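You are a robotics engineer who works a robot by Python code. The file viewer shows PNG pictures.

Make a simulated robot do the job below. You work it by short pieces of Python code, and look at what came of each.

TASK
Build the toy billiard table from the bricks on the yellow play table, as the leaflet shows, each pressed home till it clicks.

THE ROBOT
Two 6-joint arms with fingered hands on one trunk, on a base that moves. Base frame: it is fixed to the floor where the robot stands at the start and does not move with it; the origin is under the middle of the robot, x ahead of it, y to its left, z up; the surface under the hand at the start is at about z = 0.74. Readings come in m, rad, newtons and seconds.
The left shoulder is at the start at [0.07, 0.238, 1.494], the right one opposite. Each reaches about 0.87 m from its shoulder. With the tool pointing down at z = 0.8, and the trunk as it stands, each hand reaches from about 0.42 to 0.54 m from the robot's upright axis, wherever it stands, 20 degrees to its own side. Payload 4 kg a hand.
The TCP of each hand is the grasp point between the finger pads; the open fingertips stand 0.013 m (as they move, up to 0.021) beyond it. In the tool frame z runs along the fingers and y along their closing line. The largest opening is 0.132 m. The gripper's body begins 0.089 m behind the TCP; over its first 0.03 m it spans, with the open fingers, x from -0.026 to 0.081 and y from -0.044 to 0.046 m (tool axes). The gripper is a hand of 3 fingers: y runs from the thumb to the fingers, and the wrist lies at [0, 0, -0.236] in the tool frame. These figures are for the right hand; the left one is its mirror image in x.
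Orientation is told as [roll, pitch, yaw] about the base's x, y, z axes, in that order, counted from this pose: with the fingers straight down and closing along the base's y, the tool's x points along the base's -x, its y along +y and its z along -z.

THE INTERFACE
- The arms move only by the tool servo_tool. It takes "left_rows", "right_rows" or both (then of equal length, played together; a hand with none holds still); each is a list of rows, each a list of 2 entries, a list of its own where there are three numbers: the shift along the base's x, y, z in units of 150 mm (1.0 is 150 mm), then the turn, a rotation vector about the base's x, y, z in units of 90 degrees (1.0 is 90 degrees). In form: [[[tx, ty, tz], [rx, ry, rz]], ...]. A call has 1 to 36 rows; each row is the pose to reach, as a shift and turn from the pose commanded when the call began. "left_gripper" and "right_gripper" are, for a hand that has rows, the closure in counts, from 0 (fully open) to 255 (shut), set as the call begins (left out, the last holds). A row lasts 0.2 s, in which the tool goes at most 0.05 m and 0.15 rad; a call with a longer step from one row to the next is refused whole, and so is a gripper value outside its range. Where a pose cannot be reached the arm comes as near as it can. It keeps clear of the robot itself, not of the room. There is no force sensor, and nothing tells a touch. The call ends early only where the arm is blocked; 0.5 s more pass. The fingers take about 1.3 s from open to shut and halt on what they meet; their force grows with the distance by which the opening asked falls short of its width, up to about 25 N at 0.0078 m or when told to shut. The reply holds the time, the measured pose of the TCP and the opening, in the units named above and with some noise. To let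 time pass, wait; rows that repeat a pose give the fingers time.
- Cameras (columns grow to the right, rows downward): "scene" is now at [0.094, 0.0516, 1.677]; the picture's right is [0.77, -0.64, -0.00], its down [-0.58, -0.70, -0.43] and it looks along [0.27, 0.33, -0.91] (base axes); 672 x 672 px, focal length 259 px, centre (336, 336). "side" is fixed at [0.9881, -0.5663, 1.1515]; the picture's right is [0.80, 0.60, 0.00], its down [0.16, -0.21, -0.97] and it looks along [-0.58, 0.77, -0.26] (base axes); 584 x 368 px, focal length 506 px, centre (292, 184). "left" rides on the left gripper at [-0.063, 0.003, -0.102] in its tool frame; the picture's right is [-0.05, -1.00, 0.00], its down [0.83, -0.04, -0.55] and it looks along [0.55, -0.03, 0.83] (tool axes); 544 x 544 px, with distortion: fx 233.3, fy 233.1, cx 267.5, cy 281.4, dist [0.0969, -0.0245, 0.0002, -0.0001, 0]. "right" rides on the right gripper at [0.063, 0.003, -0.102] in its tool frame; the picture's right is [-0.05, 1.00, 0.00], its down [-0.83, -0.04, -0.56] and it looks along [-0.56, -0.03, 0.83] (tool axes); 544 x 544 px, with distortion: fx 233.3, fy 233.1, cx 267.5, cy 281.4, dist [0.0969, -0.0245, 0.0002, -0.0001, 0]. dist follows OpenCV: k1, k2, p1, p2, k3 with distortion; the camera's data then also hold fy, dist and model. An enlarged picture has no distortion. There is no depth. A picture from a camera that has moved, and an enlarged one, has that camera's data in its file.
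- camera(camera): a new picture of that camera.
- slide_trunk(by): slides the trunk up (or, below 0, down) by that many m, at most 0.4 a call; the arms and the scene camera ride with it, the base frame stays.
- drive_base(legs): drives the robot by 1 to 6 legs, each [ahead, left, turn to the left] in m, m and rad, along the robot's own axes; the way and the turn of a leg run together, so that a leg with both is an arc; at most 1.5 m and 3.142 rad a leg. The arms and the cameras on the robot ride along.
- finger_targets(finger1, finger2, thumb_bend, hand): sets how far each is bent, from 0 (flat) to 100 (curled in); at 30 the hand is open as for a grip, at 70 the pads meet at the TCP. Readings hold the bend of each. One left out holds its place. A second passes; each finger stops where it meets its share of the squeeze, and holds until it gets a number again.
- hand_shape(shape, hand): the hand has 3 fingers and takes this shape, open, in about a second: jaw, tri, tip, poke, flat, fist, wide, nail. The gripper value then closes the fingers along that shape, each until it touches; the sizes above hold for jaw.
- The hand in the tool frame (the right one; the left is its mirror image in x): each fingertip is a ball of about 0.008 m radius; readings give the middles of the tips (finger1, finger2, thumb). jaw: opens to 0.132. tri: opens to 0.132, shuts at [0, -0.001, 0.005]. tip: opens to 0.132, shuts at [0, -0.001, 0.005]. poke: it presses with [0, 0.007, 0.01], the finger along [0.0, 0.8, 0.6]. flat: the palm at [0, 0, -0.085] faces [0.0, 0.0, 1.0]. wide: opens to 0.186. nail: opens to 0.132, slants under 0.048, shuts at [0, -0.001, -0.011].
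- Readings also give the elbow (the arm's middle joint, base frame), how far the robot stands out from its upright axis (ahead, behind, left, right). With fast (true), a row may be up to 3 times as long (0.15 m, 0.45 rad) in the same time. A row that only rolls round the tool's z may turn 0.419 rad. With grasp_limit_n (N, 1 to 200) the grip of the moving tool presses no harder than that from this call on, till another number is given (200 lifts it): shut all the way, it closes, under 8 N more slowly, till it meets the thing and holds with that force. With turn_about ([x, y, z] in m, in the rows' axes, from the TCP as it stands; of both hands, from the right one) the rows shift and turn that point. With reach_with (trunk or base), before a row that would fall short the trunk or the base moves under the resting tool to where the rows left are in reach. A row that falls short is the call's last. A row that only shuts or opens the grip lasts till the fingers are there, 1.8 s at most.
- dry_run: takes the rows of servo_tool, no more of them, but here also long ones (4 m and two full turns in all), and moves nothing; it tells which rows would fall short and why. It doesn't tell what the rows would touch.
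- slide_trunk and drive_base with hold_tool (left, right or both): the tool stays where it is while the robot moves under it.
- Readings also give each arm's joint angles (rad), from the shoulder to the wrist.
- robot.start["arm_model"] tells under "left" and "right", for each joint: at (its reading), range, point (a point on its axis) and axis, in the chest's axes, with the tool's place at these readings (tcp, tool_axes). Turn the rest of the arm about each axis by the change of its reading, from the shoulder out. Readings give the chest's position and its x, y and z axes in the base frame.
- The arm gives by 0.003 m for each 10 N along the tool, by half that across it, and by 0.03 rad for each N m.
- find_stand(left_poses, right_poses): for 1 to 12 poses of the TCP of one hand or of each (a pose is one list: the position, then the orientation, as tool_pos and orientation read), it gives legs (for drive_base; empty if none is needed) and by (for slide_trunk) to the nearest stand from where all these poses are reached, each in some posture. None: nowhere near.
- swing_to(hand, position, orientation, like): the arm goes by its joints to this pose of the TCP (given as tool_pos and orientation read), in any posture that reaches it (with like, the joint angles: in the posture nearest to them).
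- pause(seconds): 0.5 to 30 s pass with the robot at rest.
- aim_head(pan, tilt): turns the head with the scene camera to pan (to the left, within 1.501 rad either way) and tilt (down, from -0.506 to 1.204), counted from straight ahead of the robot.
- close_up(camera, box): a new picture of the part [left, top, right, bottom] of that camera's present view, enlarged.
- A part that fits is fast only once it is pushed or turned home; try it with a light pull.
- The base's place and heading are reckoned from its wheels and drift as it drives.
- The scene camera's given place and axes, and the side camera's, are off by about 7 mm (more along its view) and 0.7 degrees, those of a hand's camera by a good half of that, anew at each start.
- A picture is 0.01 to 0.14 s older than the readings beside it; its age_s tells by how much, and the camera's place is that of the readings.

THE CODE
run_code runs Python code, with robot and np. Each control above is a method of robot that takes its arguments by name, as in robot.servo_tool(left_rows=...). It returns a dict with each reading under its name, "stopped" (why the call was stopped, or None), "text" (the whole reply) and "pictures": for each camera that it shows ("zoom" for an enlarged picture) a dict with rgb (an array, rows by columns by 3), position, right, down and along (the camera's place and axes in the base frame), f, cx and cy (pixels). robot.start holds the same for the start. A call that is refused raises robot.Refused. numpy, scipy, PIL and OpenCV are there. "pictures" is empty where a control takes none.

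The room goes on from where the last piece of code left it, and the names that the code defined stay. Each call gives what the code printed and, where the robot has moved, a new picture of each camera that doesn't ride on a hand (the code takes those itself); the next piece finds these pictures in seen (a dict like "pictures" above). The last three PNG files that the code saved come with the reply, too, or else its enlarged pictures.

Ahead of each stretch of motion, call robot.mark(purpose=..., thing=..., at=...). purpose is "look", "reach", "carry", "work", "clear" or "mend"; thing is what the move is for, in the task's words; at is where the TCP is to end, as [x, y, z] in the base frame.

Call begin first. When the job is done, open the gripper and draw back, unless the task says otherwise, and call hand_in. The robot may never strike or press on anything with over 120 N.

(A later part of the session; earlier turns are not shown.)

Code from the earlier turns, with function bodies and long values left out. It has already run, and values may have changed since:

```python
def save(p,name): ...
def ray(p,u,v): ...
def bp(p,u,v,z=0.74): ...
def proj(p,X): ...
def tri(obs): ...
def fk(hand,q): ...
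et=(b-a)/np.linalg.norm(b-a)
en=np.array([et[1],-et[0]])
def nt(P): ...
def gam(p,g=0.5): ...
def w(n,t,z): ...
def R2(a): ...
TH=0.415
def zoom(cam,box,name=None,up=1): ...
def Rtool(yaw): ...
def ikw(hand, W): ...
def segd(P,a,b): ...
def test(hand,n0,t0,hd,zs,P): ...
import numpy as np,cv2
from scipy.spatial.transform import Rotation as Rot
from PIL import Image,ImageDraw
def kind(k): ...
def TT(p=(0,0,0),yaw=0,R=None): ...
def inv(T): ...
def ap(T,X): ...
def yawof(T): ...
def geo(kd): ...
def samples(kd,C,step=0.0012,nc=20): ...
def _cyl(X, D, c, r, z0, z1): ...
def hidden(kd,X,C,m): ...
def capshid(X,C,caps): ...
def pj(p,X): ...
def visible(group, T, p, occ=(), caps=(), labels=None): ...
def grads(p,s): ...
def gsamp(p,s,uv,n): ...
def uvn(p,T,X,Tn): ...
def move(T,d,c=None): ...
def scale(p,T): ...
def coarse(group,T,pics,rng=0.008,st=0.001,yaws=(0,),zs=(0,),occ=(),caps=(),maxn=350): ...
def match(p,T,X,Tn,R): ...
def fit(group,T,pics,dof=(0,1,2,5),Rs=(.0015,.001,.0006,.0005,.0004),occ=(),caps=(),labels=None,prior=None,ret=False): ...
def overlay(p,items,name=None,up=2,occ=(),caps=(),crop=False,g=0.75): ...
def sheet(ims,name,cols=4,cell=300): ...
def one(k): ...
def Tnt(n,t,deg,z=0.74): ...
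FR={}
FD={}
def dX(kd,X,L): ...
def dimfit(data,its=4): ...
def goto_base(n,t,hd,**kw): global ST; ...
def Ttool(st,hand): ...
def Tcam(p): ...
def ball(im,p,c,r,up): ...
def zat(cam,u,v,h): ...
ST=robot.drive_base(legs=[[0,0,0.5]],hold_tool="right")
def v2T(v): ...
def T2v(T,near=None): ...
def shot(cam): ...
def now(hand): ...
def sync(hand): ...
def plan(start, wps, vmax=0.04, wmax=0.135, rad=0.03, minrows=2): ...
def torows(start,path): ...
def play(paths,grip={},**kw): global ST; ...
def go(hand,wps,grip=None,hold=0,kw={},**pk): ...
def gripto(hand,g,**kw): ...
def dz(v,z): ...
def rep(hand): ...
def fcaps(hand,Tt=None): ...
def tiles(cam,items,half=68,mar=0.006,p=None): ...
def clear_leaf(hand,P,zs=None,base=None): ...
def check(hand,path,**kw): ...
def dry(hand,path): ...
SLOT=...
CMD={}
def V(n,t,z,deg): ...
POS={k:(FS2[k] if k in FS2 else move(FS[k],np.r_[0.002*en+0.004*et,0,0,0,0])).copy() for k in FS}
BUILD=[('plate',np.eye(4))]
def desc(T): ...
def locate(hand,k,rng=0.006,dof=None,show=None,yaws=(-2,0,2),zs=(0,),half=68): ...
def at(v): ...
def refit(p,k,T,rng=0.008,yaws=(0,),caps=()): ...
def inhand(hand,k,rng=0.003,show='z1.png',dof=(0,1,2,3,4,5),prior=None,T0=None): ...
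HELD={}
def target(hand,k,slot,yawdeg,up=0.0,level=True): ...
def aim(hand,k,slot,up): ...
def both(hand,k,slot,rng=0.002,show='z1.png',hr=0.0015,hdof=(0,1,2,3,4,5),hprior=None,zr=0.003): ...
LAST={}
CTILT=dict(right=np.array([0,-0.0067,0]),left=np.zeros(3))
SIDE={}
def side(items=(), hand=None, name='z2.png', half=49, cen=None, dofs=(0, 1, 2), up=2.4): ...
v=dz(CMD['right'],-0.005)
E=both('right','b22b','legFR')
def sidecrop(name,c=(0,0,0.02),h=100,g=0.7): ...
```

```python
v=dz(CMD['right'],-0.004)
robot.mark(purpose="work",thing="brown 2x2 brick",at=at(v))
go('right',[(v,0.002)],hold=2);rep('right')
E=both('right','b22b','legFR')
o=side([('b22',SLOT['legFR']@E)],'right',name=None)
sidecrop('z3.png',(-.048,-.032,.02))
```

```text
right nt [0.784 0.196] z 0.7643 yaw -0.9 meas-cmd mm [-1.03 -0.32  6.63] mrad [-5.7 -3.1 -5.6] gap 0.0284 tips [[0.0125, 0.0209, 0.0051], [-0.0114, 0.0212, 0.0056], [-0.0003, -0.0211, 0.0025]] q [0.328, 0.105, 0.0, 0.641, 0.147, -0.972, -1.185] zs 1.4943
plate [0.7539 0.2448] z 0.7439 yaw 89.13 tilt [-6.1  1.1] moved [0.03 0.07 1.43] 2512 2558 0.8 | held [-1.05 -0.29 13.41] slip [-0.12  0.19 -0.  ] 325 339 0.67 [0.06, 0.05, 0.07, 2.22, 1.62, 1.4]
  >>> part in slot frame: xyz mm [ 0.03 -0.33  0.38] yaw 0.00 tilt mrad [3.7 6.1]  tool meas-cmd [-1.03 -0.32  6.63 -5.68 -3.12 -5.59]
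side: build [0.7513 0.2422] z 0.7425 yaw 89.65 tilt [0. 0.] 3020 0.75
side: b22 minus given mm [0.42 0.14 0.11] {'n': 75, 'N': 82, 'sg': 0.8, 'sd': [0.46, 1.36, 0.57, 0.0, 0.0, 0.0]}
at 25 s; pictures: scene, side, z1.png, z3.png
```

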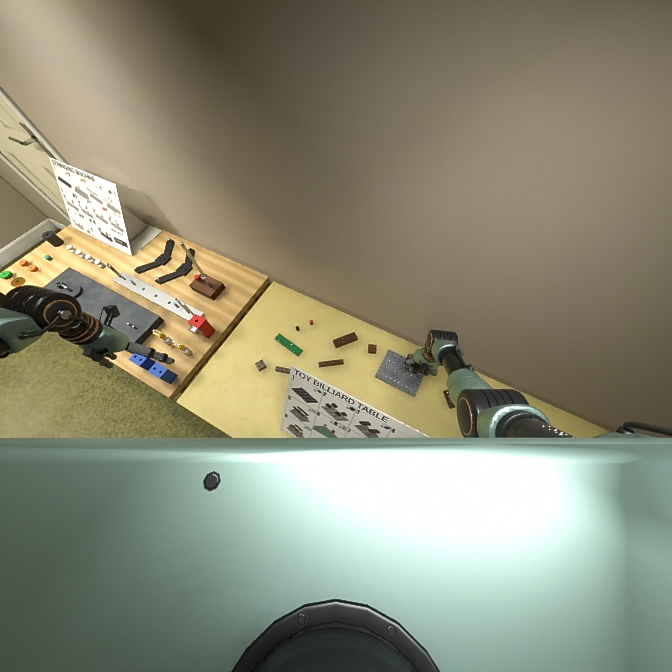

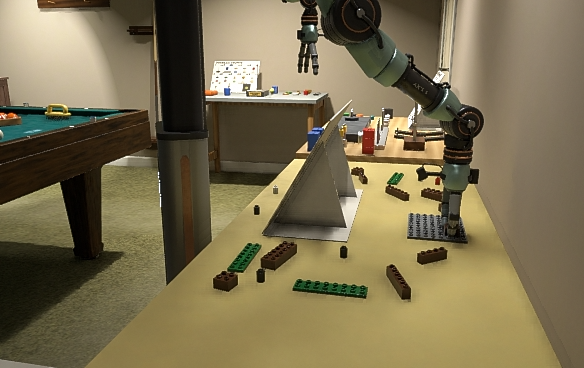

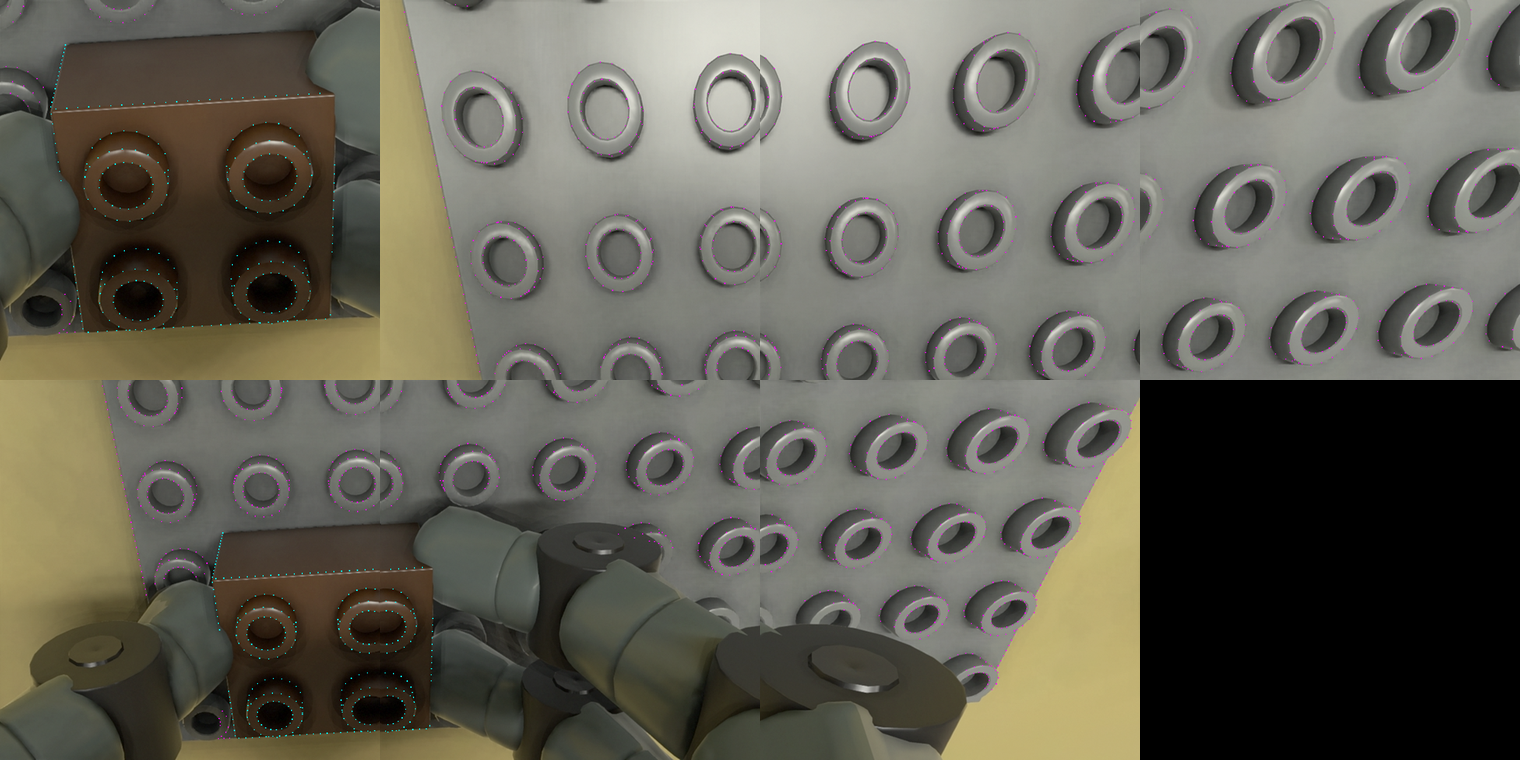

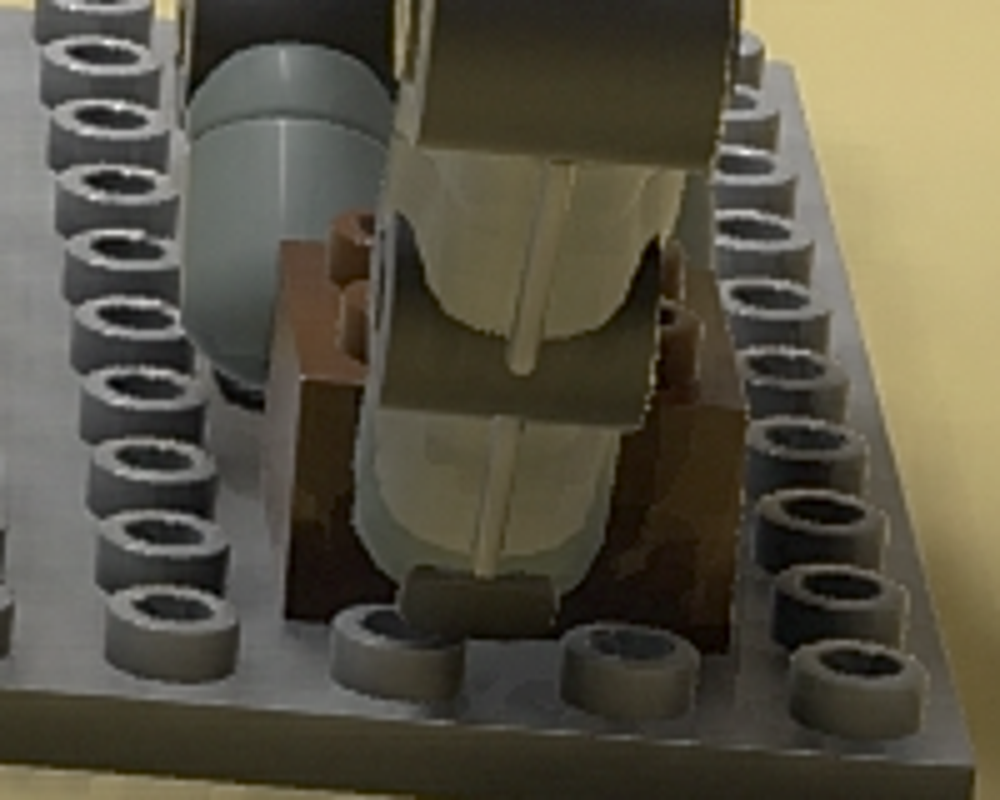

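```python
v=dz(CMD['right'],-0.003)
robot.mark(purpose="work",thing="brown 2x2 brick",at=at(v))
go('right',[(v,0.002)],hold=2);rep('right')
E=both('right','b22b','legFR',show=None)
o=side([('b22',SLOT['legFR']@E)],'right',name=None)
sidecrop('z3.png',(-.048,-.032,.02))
```

```text
right nt [0.787 0.196] z 0.7631 yaw -0.9 meas-cmd mm [1.76 0.3  8.47] mrad [-8.3 -3.8 -6.6] gap 0.0288 tips [[0.0125, 0.0209, 0.0051], [-0.0114, 0.0212, 0.0056], [-0.0003, -0.0211, 0.0025]] q [0.34, 0.105, 0.0, 0.616, 0.145, -0.963, -1.185] zs 1.4947
plate [0.755  0.2443] z 0.7426 yaw 89.18 tilt [-17.3   1.5] moved [ 1.29 -0.02 -1.3 ] 1462 2746 1.77 | held [-0.96 -0.26 13.3 ] slip [ 0.09  0.02 -0.11] 333 339 0.69 [0.06, 0.05, 0.07, 2.2, 1.66, 1.41]
  >>> part in slot frame: xyz mm [-0.   -1.93  0.23] yaw -0.05 tilt mrad [11.2 -8. ]  tool meas-cmd [ 1.76  0.3   8.47 -8.31 -3.8  -6.61]
side: build [0.7514 0.2421] z 0.7425 yaw 89.67 tilt [0. 0.] 2992 0.76
side: b22 minus given mm [ 0.52  1.82 -0.18] {'n': 82, 'N': 94, 'sg': 0.63, 'sd': [0.46, 1.35, 0.51, 0.0, 0.0, 0.0]}
at 26 s; pictures: scene, side, z3.png
```

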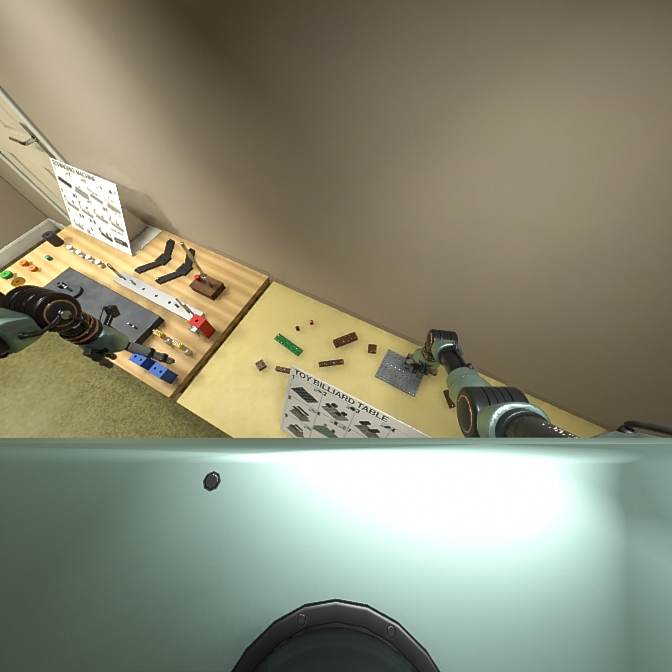

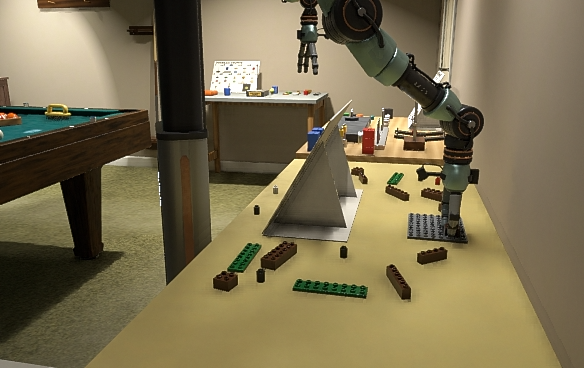

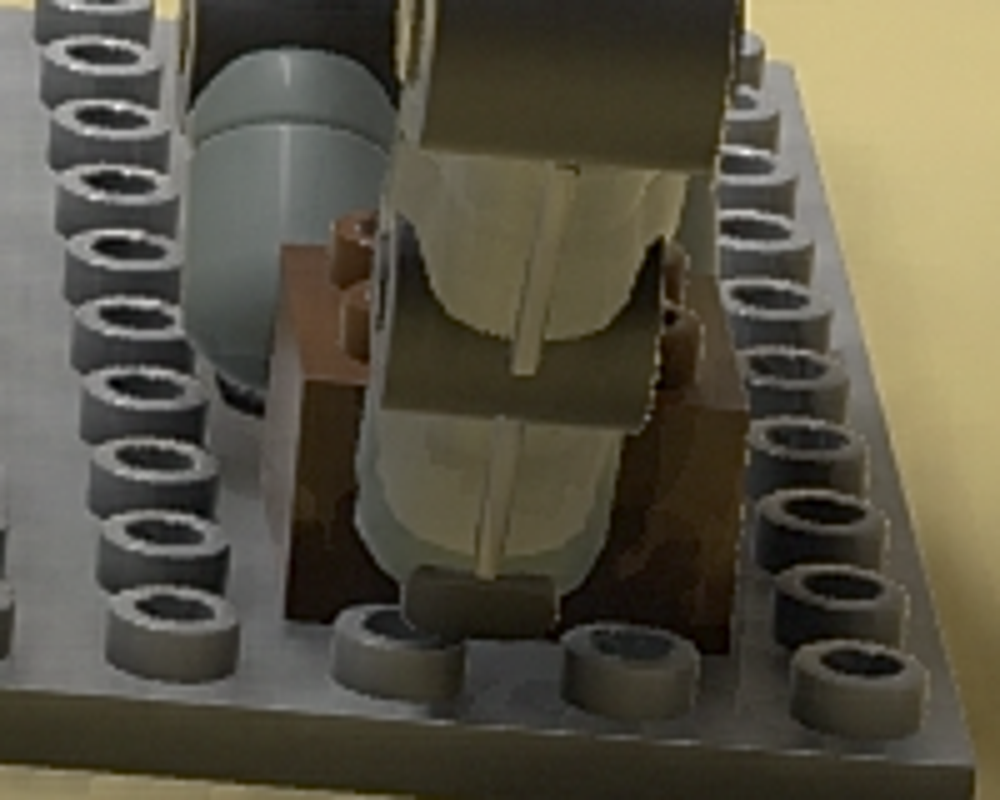

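```python
v=dz(CMD['right'],0.0107)
robot.mark(purpose="work",thing="brown 2x2 brick",at=at(v))
go('right',[(v,0.005)],hold=2);rep('right')
E=both('right','b22b','legFR',rng=0.004,show=None)
o=side([('b22',SLOT['legFR']@E)],'right',name='z2.png')
sidecrop('z3.png',(-.048,-.032,.02))
```

```text
right nt [0.785 0.195] z 0.7651 yaw -0.8 meas-cmd mm [-0.48 -1.29 -0.29] mrad [-2.  -1.3 -4.5] gap 0.0284 tips [[0.0124, 0.0225, 0.0055], [-0.0119, 0.0224, 0.0056], [-0.0003, -0.0211, 0.0025]] q [0.298, 0.106, 0.0, 0.696, 0.15, -0.998, -1.182] zs 1.4941
plate [0.7541 0.2436] z 0.7439 yaw 89.26 tilt [-13.5   4.2] moved [-0.61 -0.99  1.29] 2545 2586 0.81 | held [-1.24 -0.5  14.08] slip [-0.28 -0.24  0.78] 340 348 0.92 [0.07, 0.06, 0.09, 2.73, 2.15, 1.7]
  >>> part in slot frame: xyz mm [-0.11 -0.35  0.1 ] yaw -0.12 tilt mrad [14.2  0.4]  tool meas-cmd [-0.48 -1.29 -0.29 -1.97 -1.27 -4.5 ]
side: build [0.7499 0.2426] z 0.7427 yaw 89.84 tilt [0. 0.] 2960 0.71
side: b22 minus given mm [0.54 0.22 0.3 ] {'n': 79, 'N': 92, 'sg': 0.52, 'sd': [0.45, 1.33, 0.5, 0.0, 0.0, 0.0]}
at 27 s; pictures: scene, side, z2.png, z3.png
```

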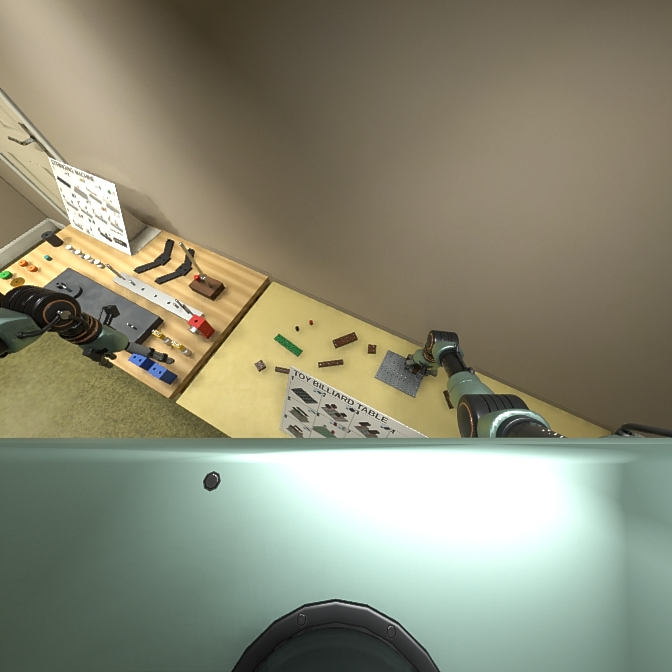

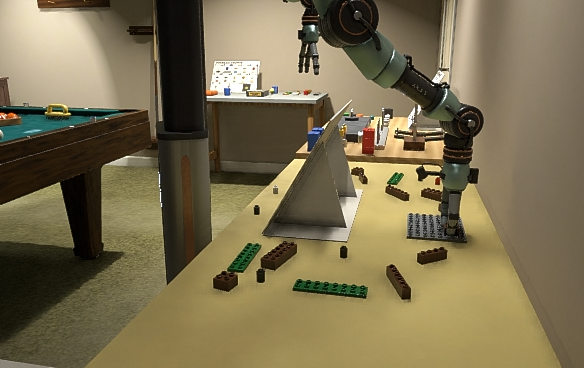

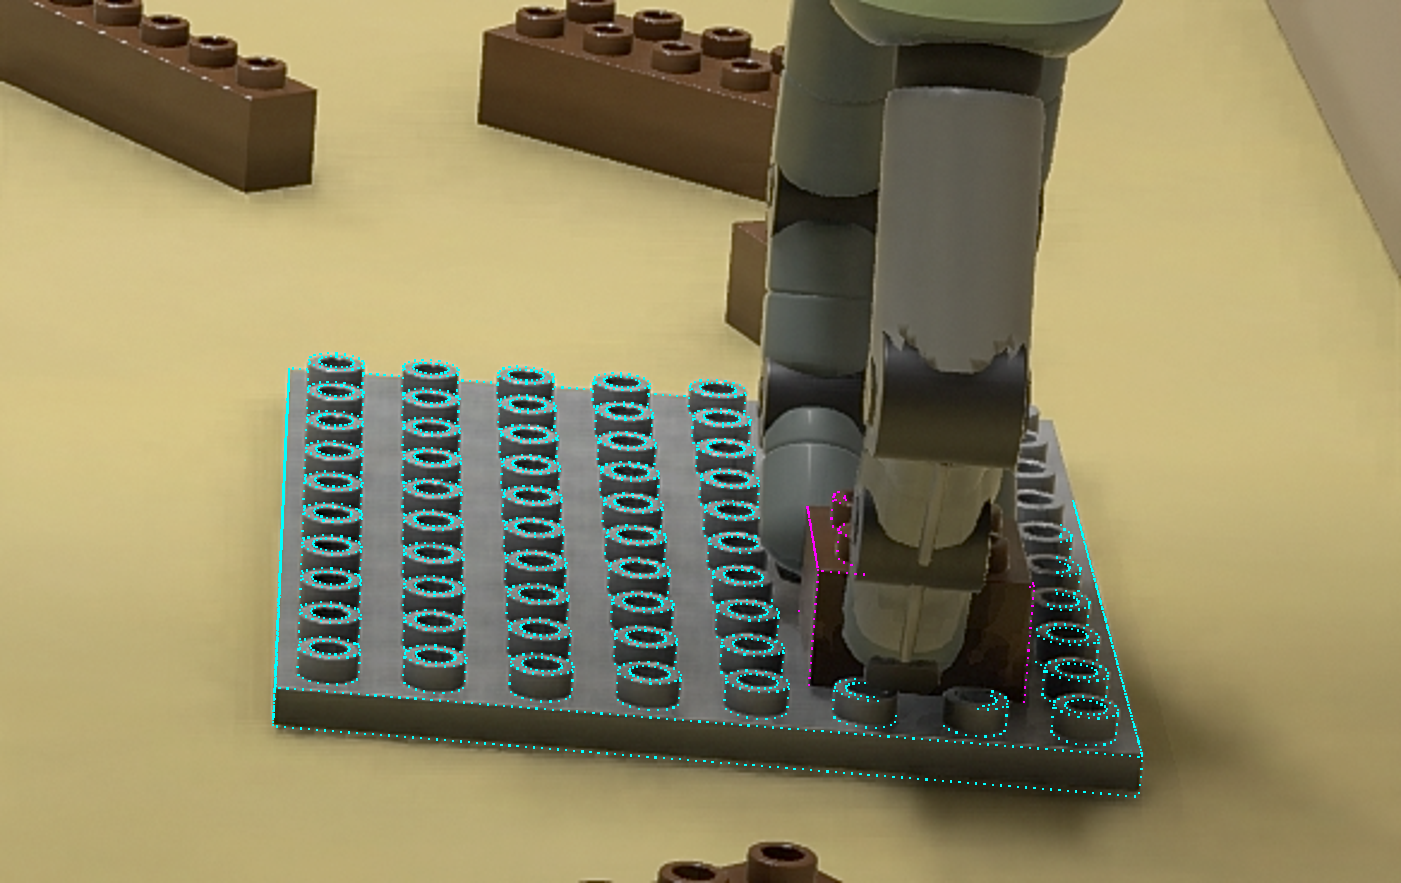

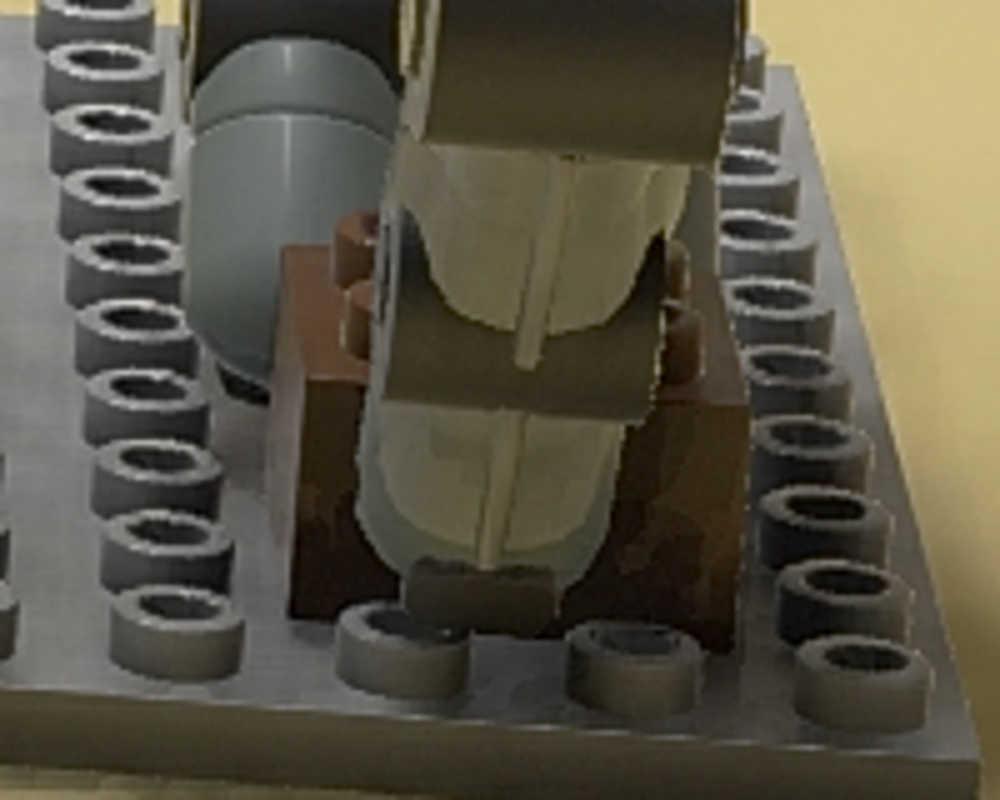

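```python
v=dz(CMD['right'],-0.0018)
robot.mark(purpose="clear",thing="brown 2x2 brick",at=at(v))
go('right',[(v,0.004)],grip=155,hold=2);rep('right')
E=both('right','b22b','legFR',rng=0.004,hr=0.003,show='z1.png')
o=side([('b22',SLOT['legFR']@E)],'right',name=None)
sidecrop('z3.png',(-.048,-.032,.02))
```

```text
right nt [0.784 0.197] z 0.7646 yaw -0.7 meas-cmd mm [-1.81 -0.1   1.02] mrad [ 0.1  0.1 -3.7] gap 0.0512 tips [[0.0125, 0.0346, 0.0049], [-0.012, 0.0334, 0.0049], [0.0, -0.036, 0.004]] q [0.305, 0.105, 0.0, 0.681, 0.152, -0.99, -1.183] zs 1.4942
plate [0.7532 0.2449] z 0.7442 yaw 89.25 tilt [-6.9 -0.2] moved [-1.33  0.84  0.3 ] 2645 2681 0.8 | held [-1.18 -0.89 13.7 ] slip [ 0.06 -0.38 -0.37] 370 380 0.95 [0.06, 0.06, 0.08, 2.63, 2.04, 1.64]
  >>> part in slot frame: xyz mm [-0.13 -0.37  0.1 ] yaw -0.10 tilt mrad [14.8  1.1]  tool meas-cmd [-1.81 -0.1   1.02  0.06  0.14 -3.67]
side: build [0.7499 0.2414] z 0.7426 yaw 89.72 tilt [0. 0.] 2957 0.75
side: b22 minus given mm [0.95 0.12 0.26] {'n': 82, 'N': 88, 'sg': 0.45, 'sd': [0.46, 1.33, 0.51, 0.0, 0.0, 0.0]}
at 29 s; pictures: scene, side, z1.png, z3.png
```

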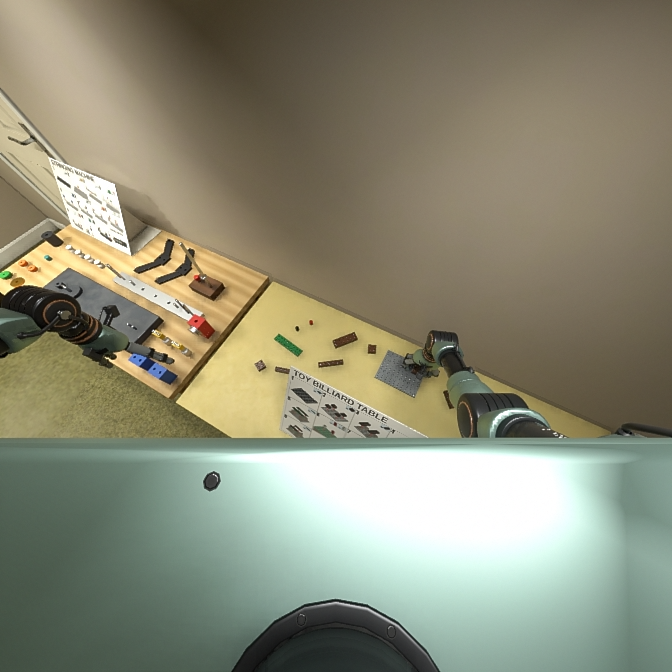

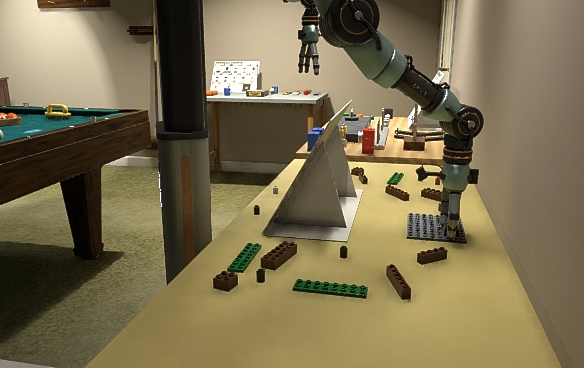

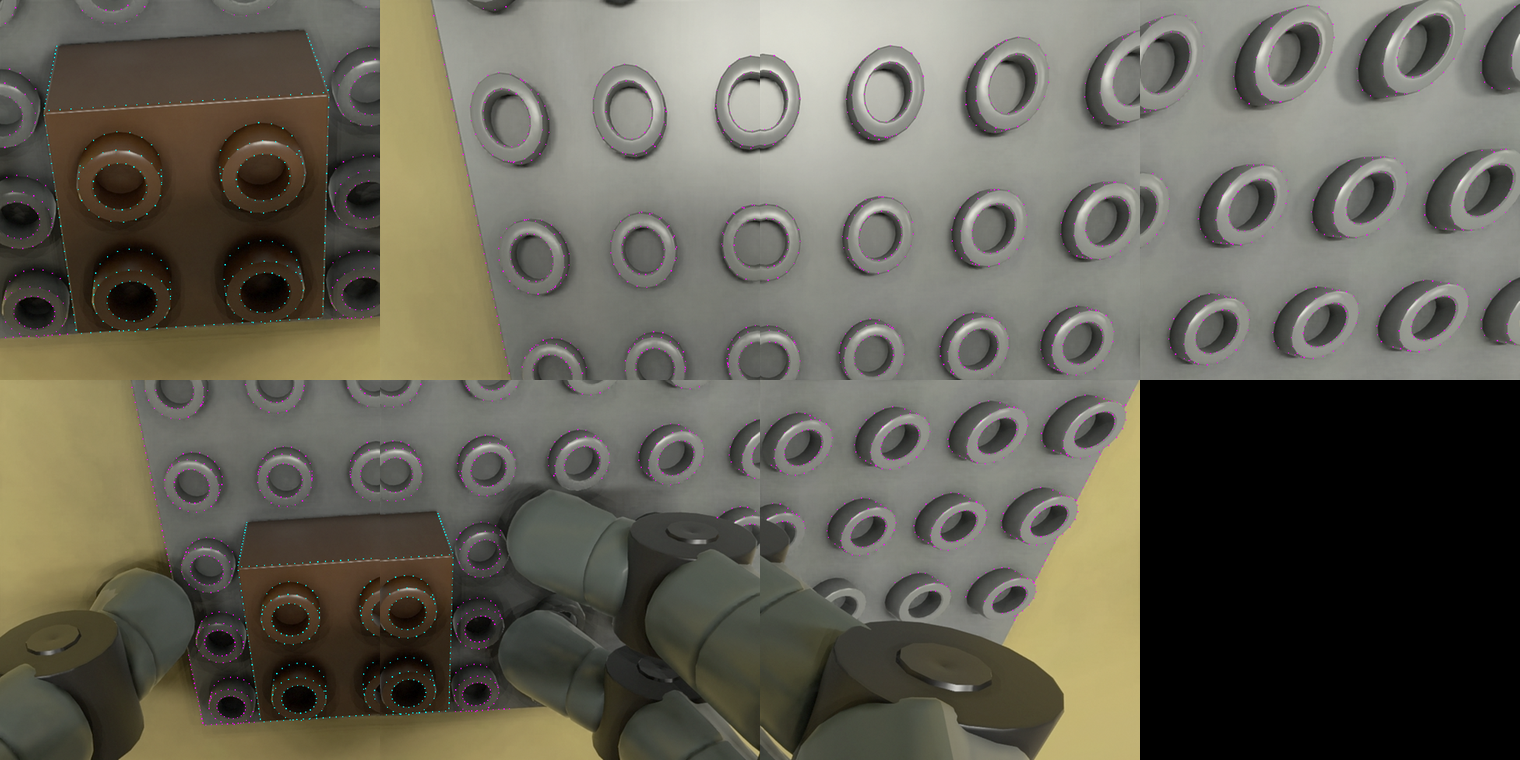

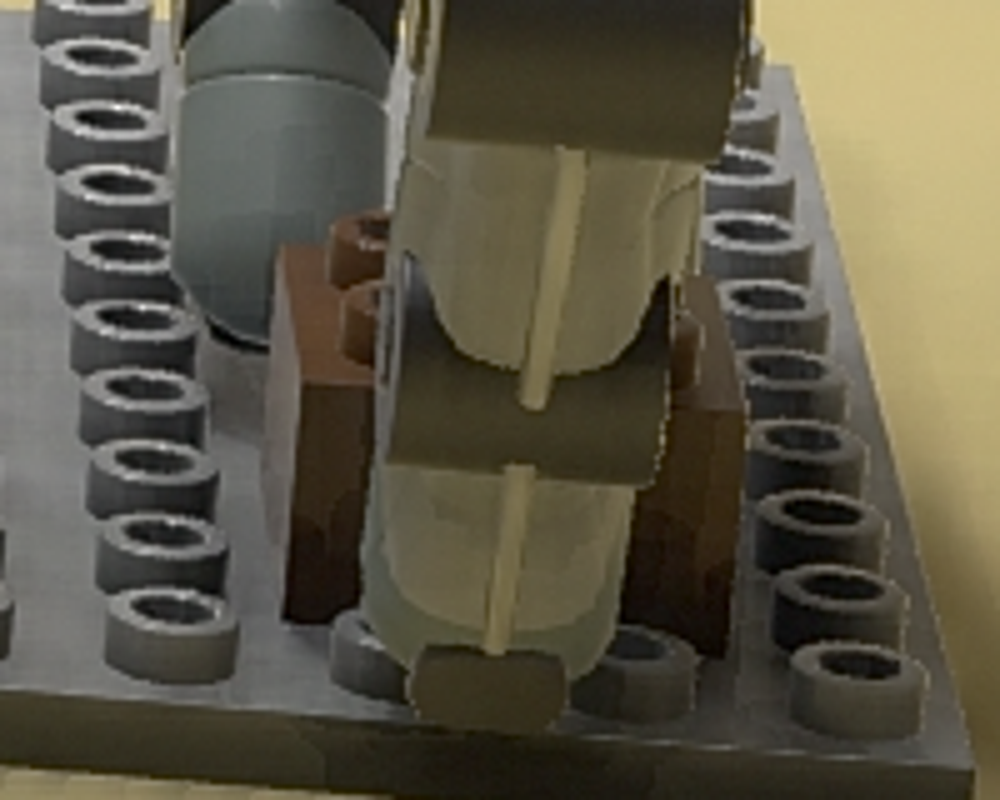

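```python
c=CMD['right'].copy();top=dz(c,0.026);top[3:5]=0
robot.mark(purpose="work",thing="brown 2x2 brick",at=at(dz(c,0.0115)))
go('right',[(top,0.015)])
v=dz(top,-0.0155)
p=plan(top,[(v,0.003)]);play({'right':np.vstack([top,top,p,v,v])},{'right':245});rep('right')
def sidecheck(slot,kd,hand=None,name='z3.png',up=0.0):
    o=side([(kd,SLOT[slot]@TT([0,0,up]))],hand,name=None,dofs=(2,))
    if name:sidecrop(name,SLOT[slot][:3,3]+[0,0,.012])
sidecheck('legFR','b22','right')
save(shot('right'),'z2.png')
```

```text
right nt [0.784 0.197] z 0.7826 yaw -0.6 meas-cmd mm [-1.61  0.24  8.51] mrad [ 9.2 -4.9 -1.5] gap 0.0069 tips [[0.0121, 0.0081, 0.0027], [-0.0123, 0.009, 0.0039], [0.0002, -0.0122, 0.0038]] q [0.257, 0.101, 0.0, 0.817, 0.12, -1.072, -1.154] zs 1.4948
side: build [0.75   0.2413] z 0.7426 yaw 89.73 tilt [0. 0.] 3120 0.74
side: b22 minus given mm [0.   0.   0.04] {'n': 120, 'N': 139, 'sg': 0.82, 'sd': [0.0, 0.0, 0.14, 0.0, 0.0, 0.0]}
at 34 s; pictures: scene, side, z3.png, z2.png
```

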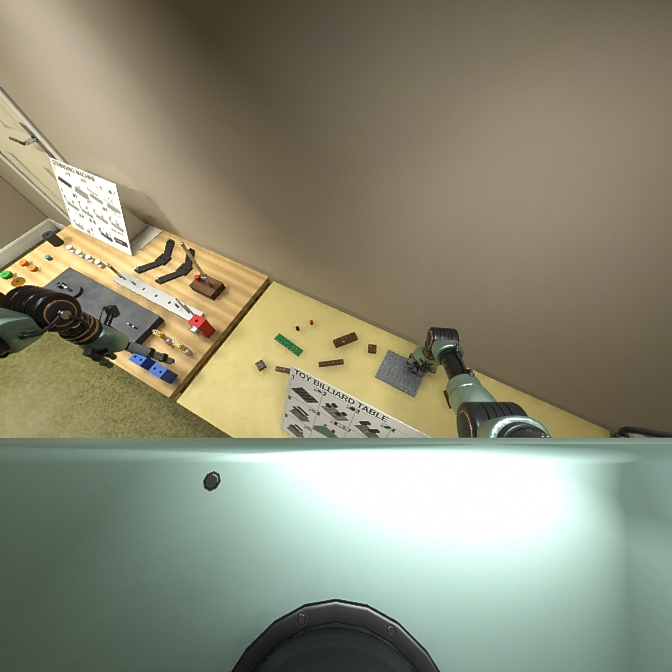

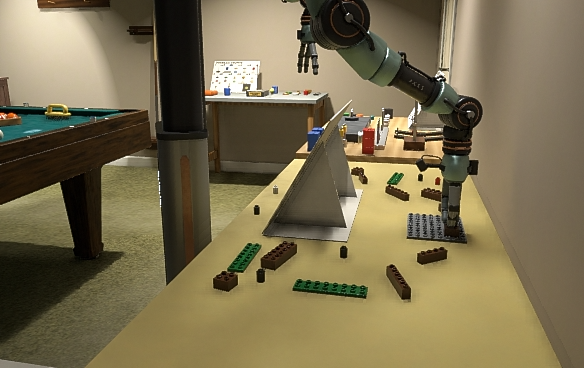

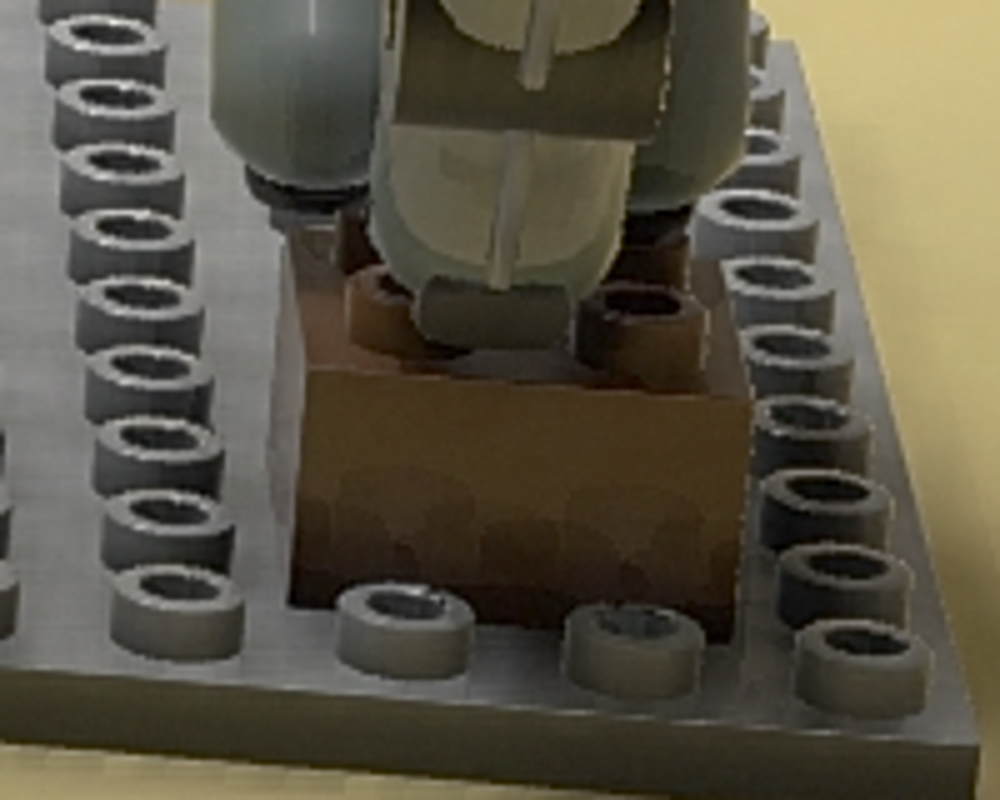

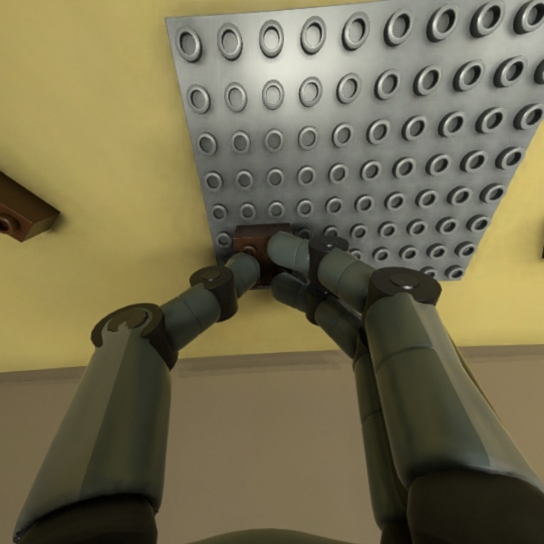

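```python
BUILD.append(('b22',SLOT['legFR']))
def cnt(gap): return (0.132-gap)/0.000526
def gyaw(k,deg,ends=False):
    # tool yaw for gripping k, nearest to deg
    y=yawof(POS[k])+(np.pi/2 if ends else 0);per=np.pi/2 if kind(k)=='b22' else np.pi;want=TH+np.radians(deg)
    return want if kind(k)=='r' else y+per*np.round((want-y)/per)
def hover(k,deg,z=0.792,ends=False,off=0.0):
    y=gyaw(k,deg,ends);return np.r_[POS[k][:2,3]+off*R2(y)[:,0],z,0,0,y]
for k in ['b22a','gA','b26a','gB','k1']:POS[k]=FR[k].copy();POS[k][2,3]=0.7428
c=CMD['right'].copy();v=hover('b22a',0);print(nt(v),np.degrees(v[5]-TH))
p=plan(c,[(np.r_[c[:2],0.815,c[3:]],0.025),V(0.62,-0.06,0.84,-6),dz(v,0.03),(v,0.02)],rad=0.06);check('right',p)
robot.mark(purpose="reach",thing="brown 2x2 brick",at=at(dz(v,-0.03)))
play({'right':np.vstack([p,p[-1:]])},{'right':cnt(0.048)});rep('right')
locate('right','b22a',0.008,show='z1.png',zs=(-.002,0,.002));save(shot('right'),'z2.png')
```

```text
[ 0.376 -0.141] -13.627304449918444
check right rows 19 ik err 0.000 arm clr 0.085 hand clr 0.098 qmin [-1.15  0.1   0.8 ] qmax [0.27 0.66 1.7 ]
right nt [ 0.374 -0.144] z 0.7917 yaw -13.7 meas-cmd mm [-0.59 -3.67 -0.34] mrad [-1.3 -7.2 -2. ] gap 0.0488 tips [[0.0118, 0.0318, 0.005], [-0.0126, 0.0324, 0.0049], [0.0009, -0.0334, 0.0042]] q [-1.079, 0.429, 0.0, 1.456, 0.534, -0.386, -0.958] zs 1.4941
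b22a [ 0.3768 -0.1398] z 0.7422 yaw 76.25 tilt [0. 0.] moved [ 0.4  1.4 -0.6] 2.75 {'n': 364, 'N': 381, 'sg': 0.74, 'sd': [0.05, 0.02, 0.1, 0.0, 0.0, 1.26]}
at 39 s; pictures: scene, side, z1.png, z2.png
```

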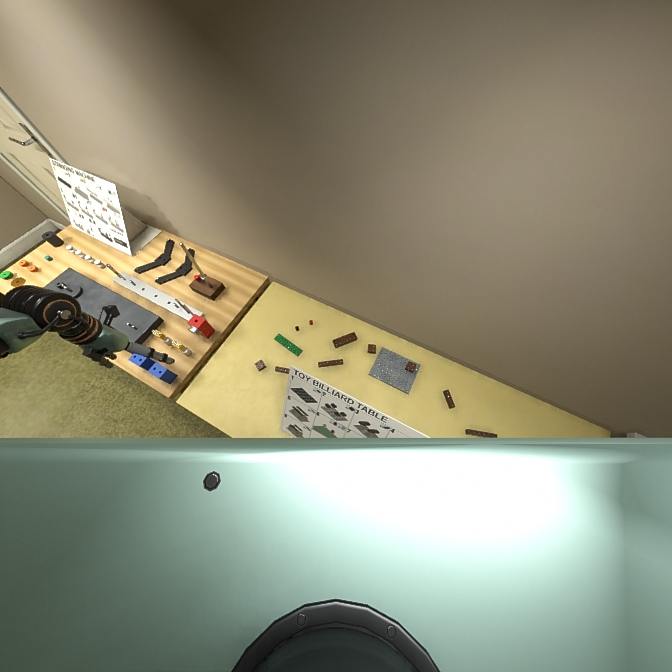

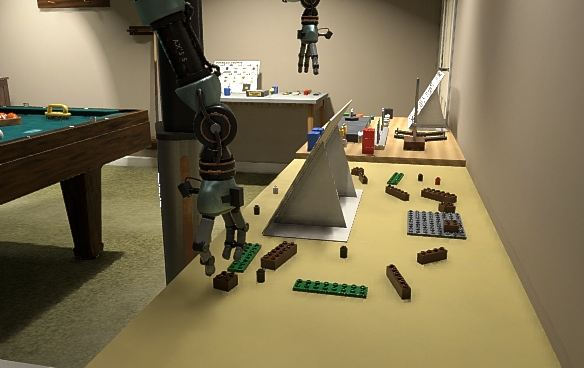

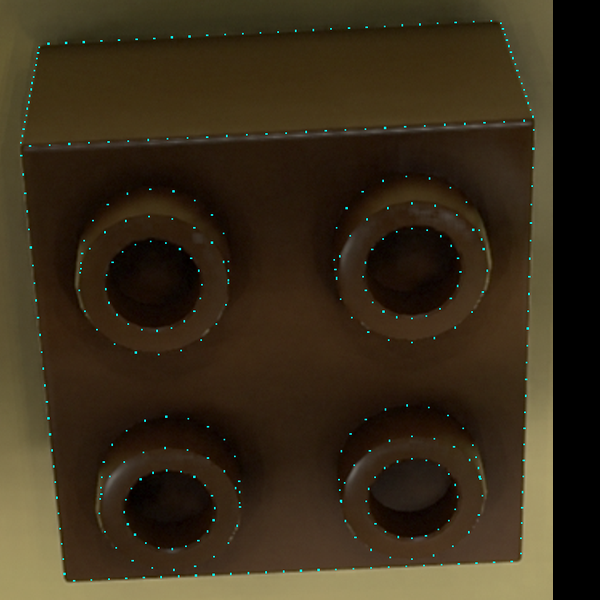

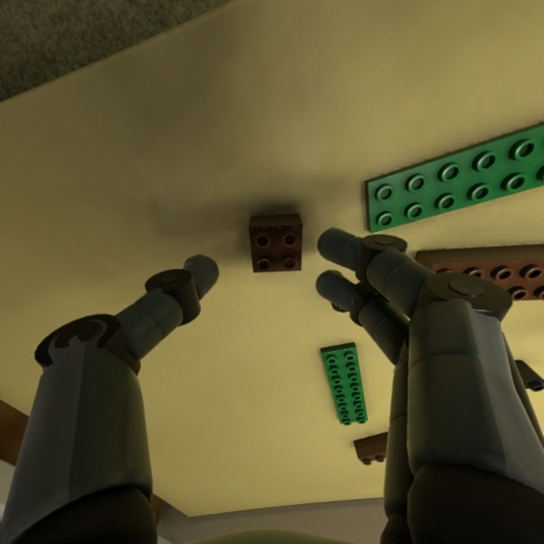

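```python
def scene_fit(keys,rng=0.01,yaws=(0,),cam='scene',name='z1.png',half=30):
    S=shot(cam);out={};ims=[]
    for k in keys:
        g=BUILD if k=='plate' else one(k);u,v=proj(S,POS[k][:3,3]+[0,0,.01])[0];p=zat(cam,u,v,half)
        T=TT(POS[k][:3,3],yawof(POS[k]));T[2,3]=0.7428
        T,s=coarse(g,T,[p],rng=rng,st=max(.001,rng/14),yaws=np.radians(yaws if kind(k)!='r' else [0]),maxn=250)
        T,info=fit(g,T,[p],dof=(0,1) if kind(k)=='r' else (0,1,5),Rs=(.002,.0015,.001,.0008,.0006));out[k]=T
        print(cam,k,desc(T),'vs POS nt',nt(T[:3,3]-POS[k][:3,3]),round(s,2),info['n'],info['N'],info['sg']);ims.append(overlay(p,[(g,T)],crop=True))
    if name:sheet(ims,name,min(4,len(ims)),400)
    return out
o=scene_fit(['plate','b22c','b14a','b26b'],rng=0.03,yaws=(-4,-2,0,2,4))
```

```text
scene plate [0.7575 0.2593] z 0.7428 yaw 89.64 tilt [0. 0.] vs POS nt [0.004 0.014] 1.74 5059 5117 0.62
scene b22c [0.7919 0.3708] z 0.7428 yaw 21.66 tilt [0. 0.] vs POS nt [ 0.004 -0.004] 2.67 408 425 0.5
scene b14a [0.7418 0.0469] z 0.7428 yaw 38.63 tilt [0. 0.] vs POS nt [ 0.002 -0.009] 2.74 452 466 0.49
scene b26b [0.7775 0.4816] z 0.7428 yaw 141.09 tilt [0. 0.] vs POS nt [ 0.005 -0.004] 2.56 999 1029 0.48
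at 39 s; pictures: z1.png
```

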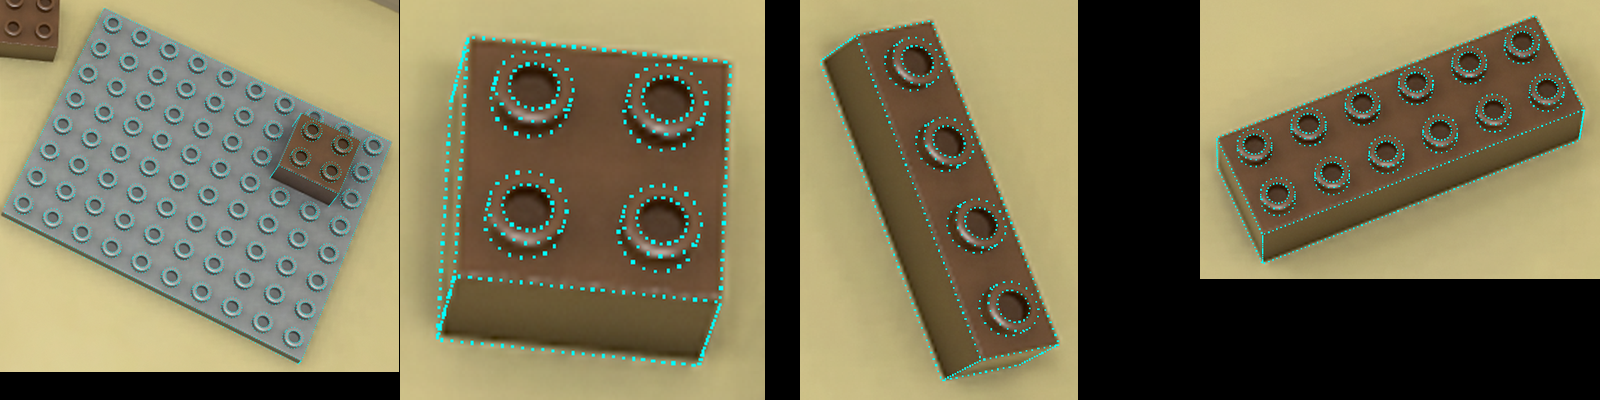

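```python
POS['plate']=TT([*(o['plate'][:2,3]+POS['b14a'][:2,3]-o['b14a'][:2,3]),0.743],yawof(o['plate'])+np.radians(-0.2));print(desc(POS['plate']))
def grab_pose(hand,k,depth,off=0.0,yoff=-0.0007,ends=False):
    m=T2v(now(hand),CMD[hand][5]);y=gyaw(k,np.degrees(m[5]-TH),ends);T=POS[k]
    g=np.r_[T[:2,3]+off*R2(y)[:,0]-yoff*R2(y)[:,1],T[2,3]+depth,0,0,y];v=CMD[hand]+g-m;v[3:5]=0;return v
v=grab_pose('right','b22a',0.0192)
robot.mark(purpose="reach",thing="brown 2x2 brick",at=at(v))
go('right',[(dz(v,0.016),0.012),(v,0.012)],rad=0.008)
gripto('right',255);rep('right')
inhand('right','b22a',T0=POS['b22a'],rng=0.004);
```

```text
[0.7551 0.2683] z 0.7430 yaw 89.44 tilt [0. 0.]
right nt [ 0.377 -0.135] z 0.7604 yaw -13.8 meas-cmd mm [-2.37 -0.41 -1.41] mrad [-0.7 -7.1 -3.3] gap 0.0261 tips [[0.0116, 0.0233, 0.0053], [-0.0123, 0.0231, 0.0055], [-0.0005, -0.0196, 0.0037]] q [-0.969, 0.374, 0.0, 1.314, 0.592, -0.37, -1.087] zs 1.4941
in hand b22a pos mm [-0.73 -1.21 17.58] up in tool mrad [-10.9  24.3] yaw 90.41 1.55 {'n': 240, 'N': 366, 'sg': 0.99, 'sd': [0.1, 0.11, 0.13, 4.91, 2.54, 2.94]} | world [ 0.3772 -0.1368] z 0.7428 yaw 76.58 tilt [ 9.6 23.4]
at 42 s; pictures: scene, side, z1.png
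```

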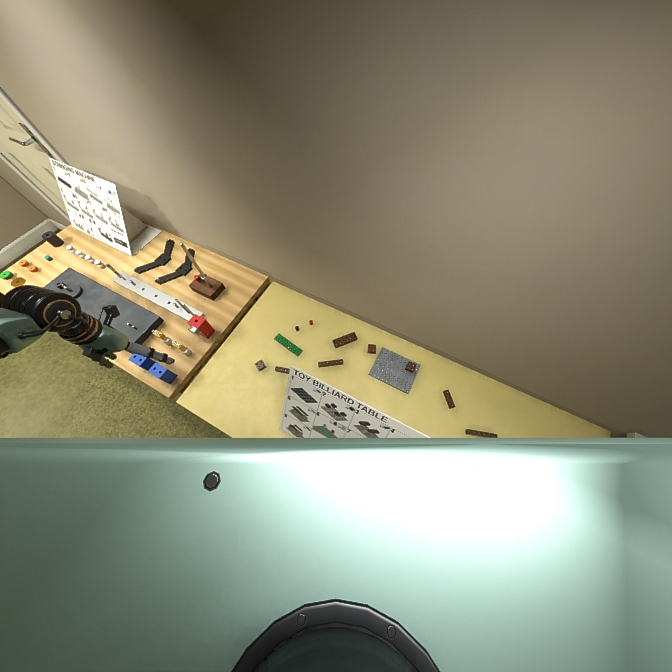

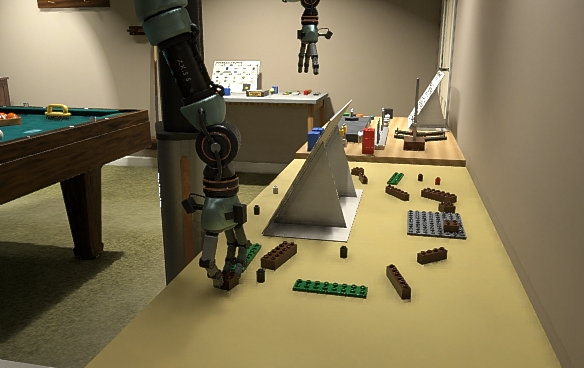

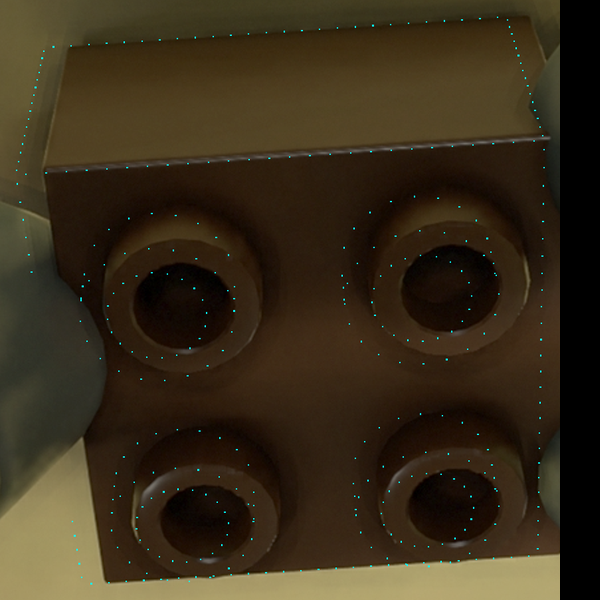

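```python
def center_guess(hand,k,depth,off=0.0):
    Tt=now(hand);y=yawof(POS[k]);T=TT(ap(Tt,[off,0,depth]),y);return T
inhand('right','b22a',T0=center_guess('right','b22a',0.0176),rng=0.003);
c=CMD['right'].copy();v=target('right','b22a','legNR',0,up=0.009);print(v,nt(v))
p=plan(c,[(dz(c,0.05),0.03),V(0.63,-0.04,0.82,-6),dz(v,0.045)-np.r_[0.03*et,0,0,0,0],dz(v,0.015),(v,0.012)],rad=0.06);check('right',p);print(np.c_[[nt(x) for x in p],p[:,2].round(3)])
```

```text
in hand b22a pos mm [-0.74  0.43 17.4 ] up in tool mrad [12.7 24.6] yaw 90.46 1.98 {'n': 326, 'N': 346, 'sg': 0.71, 'sd': [0.06, 0.05, 0.07, 2.23, 1.53, 1.45]} | world [ 0.3776 -0.1352] z 0.7430 yaw 76.62 tilt [-13.2  29.3]
[0.57237872 0.49210182 0.77579694 0.02462351 0.0126916  0.39727787] [0.722 0.22 ]
check right rows 18 ik err 0.000 arm clr 0.055 hand clr 0.082 qmin [-1.09  0.01  1.01] qmax [0.1  0.58 1.65]
[[ 0.379 -0.136  0.774]
 [ 0.38  -0.136  0.798]
 [ 0.408 -0.125  0.813]
 [ 0.445 -0.111  0.814]
 [ 0.482 -0.096  0.815]
 [ 0.519 -0.082  0.816]
 [ 0.557 -0.068  0.818]
 [ 0.593 -0.052  0.819]
 [ 0.625 -0.028  0.82 ]
 [ 0.647  0.004  0.82 ]
 [ 0.662  0.041  0.82 ]
 [ 0.677  0.078  0.82 ]
 [ 0.692  0.115  0.821]
 [ 0.707  0.152  0.821]
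 [ 0.72   0.189  0.817]
 [ 0.722  0.218  0.792]
 [ 0.722  0.22   0.781]
 [ 0.722  0.22   0.776]]
at 42 s; pictures: z1.png
```

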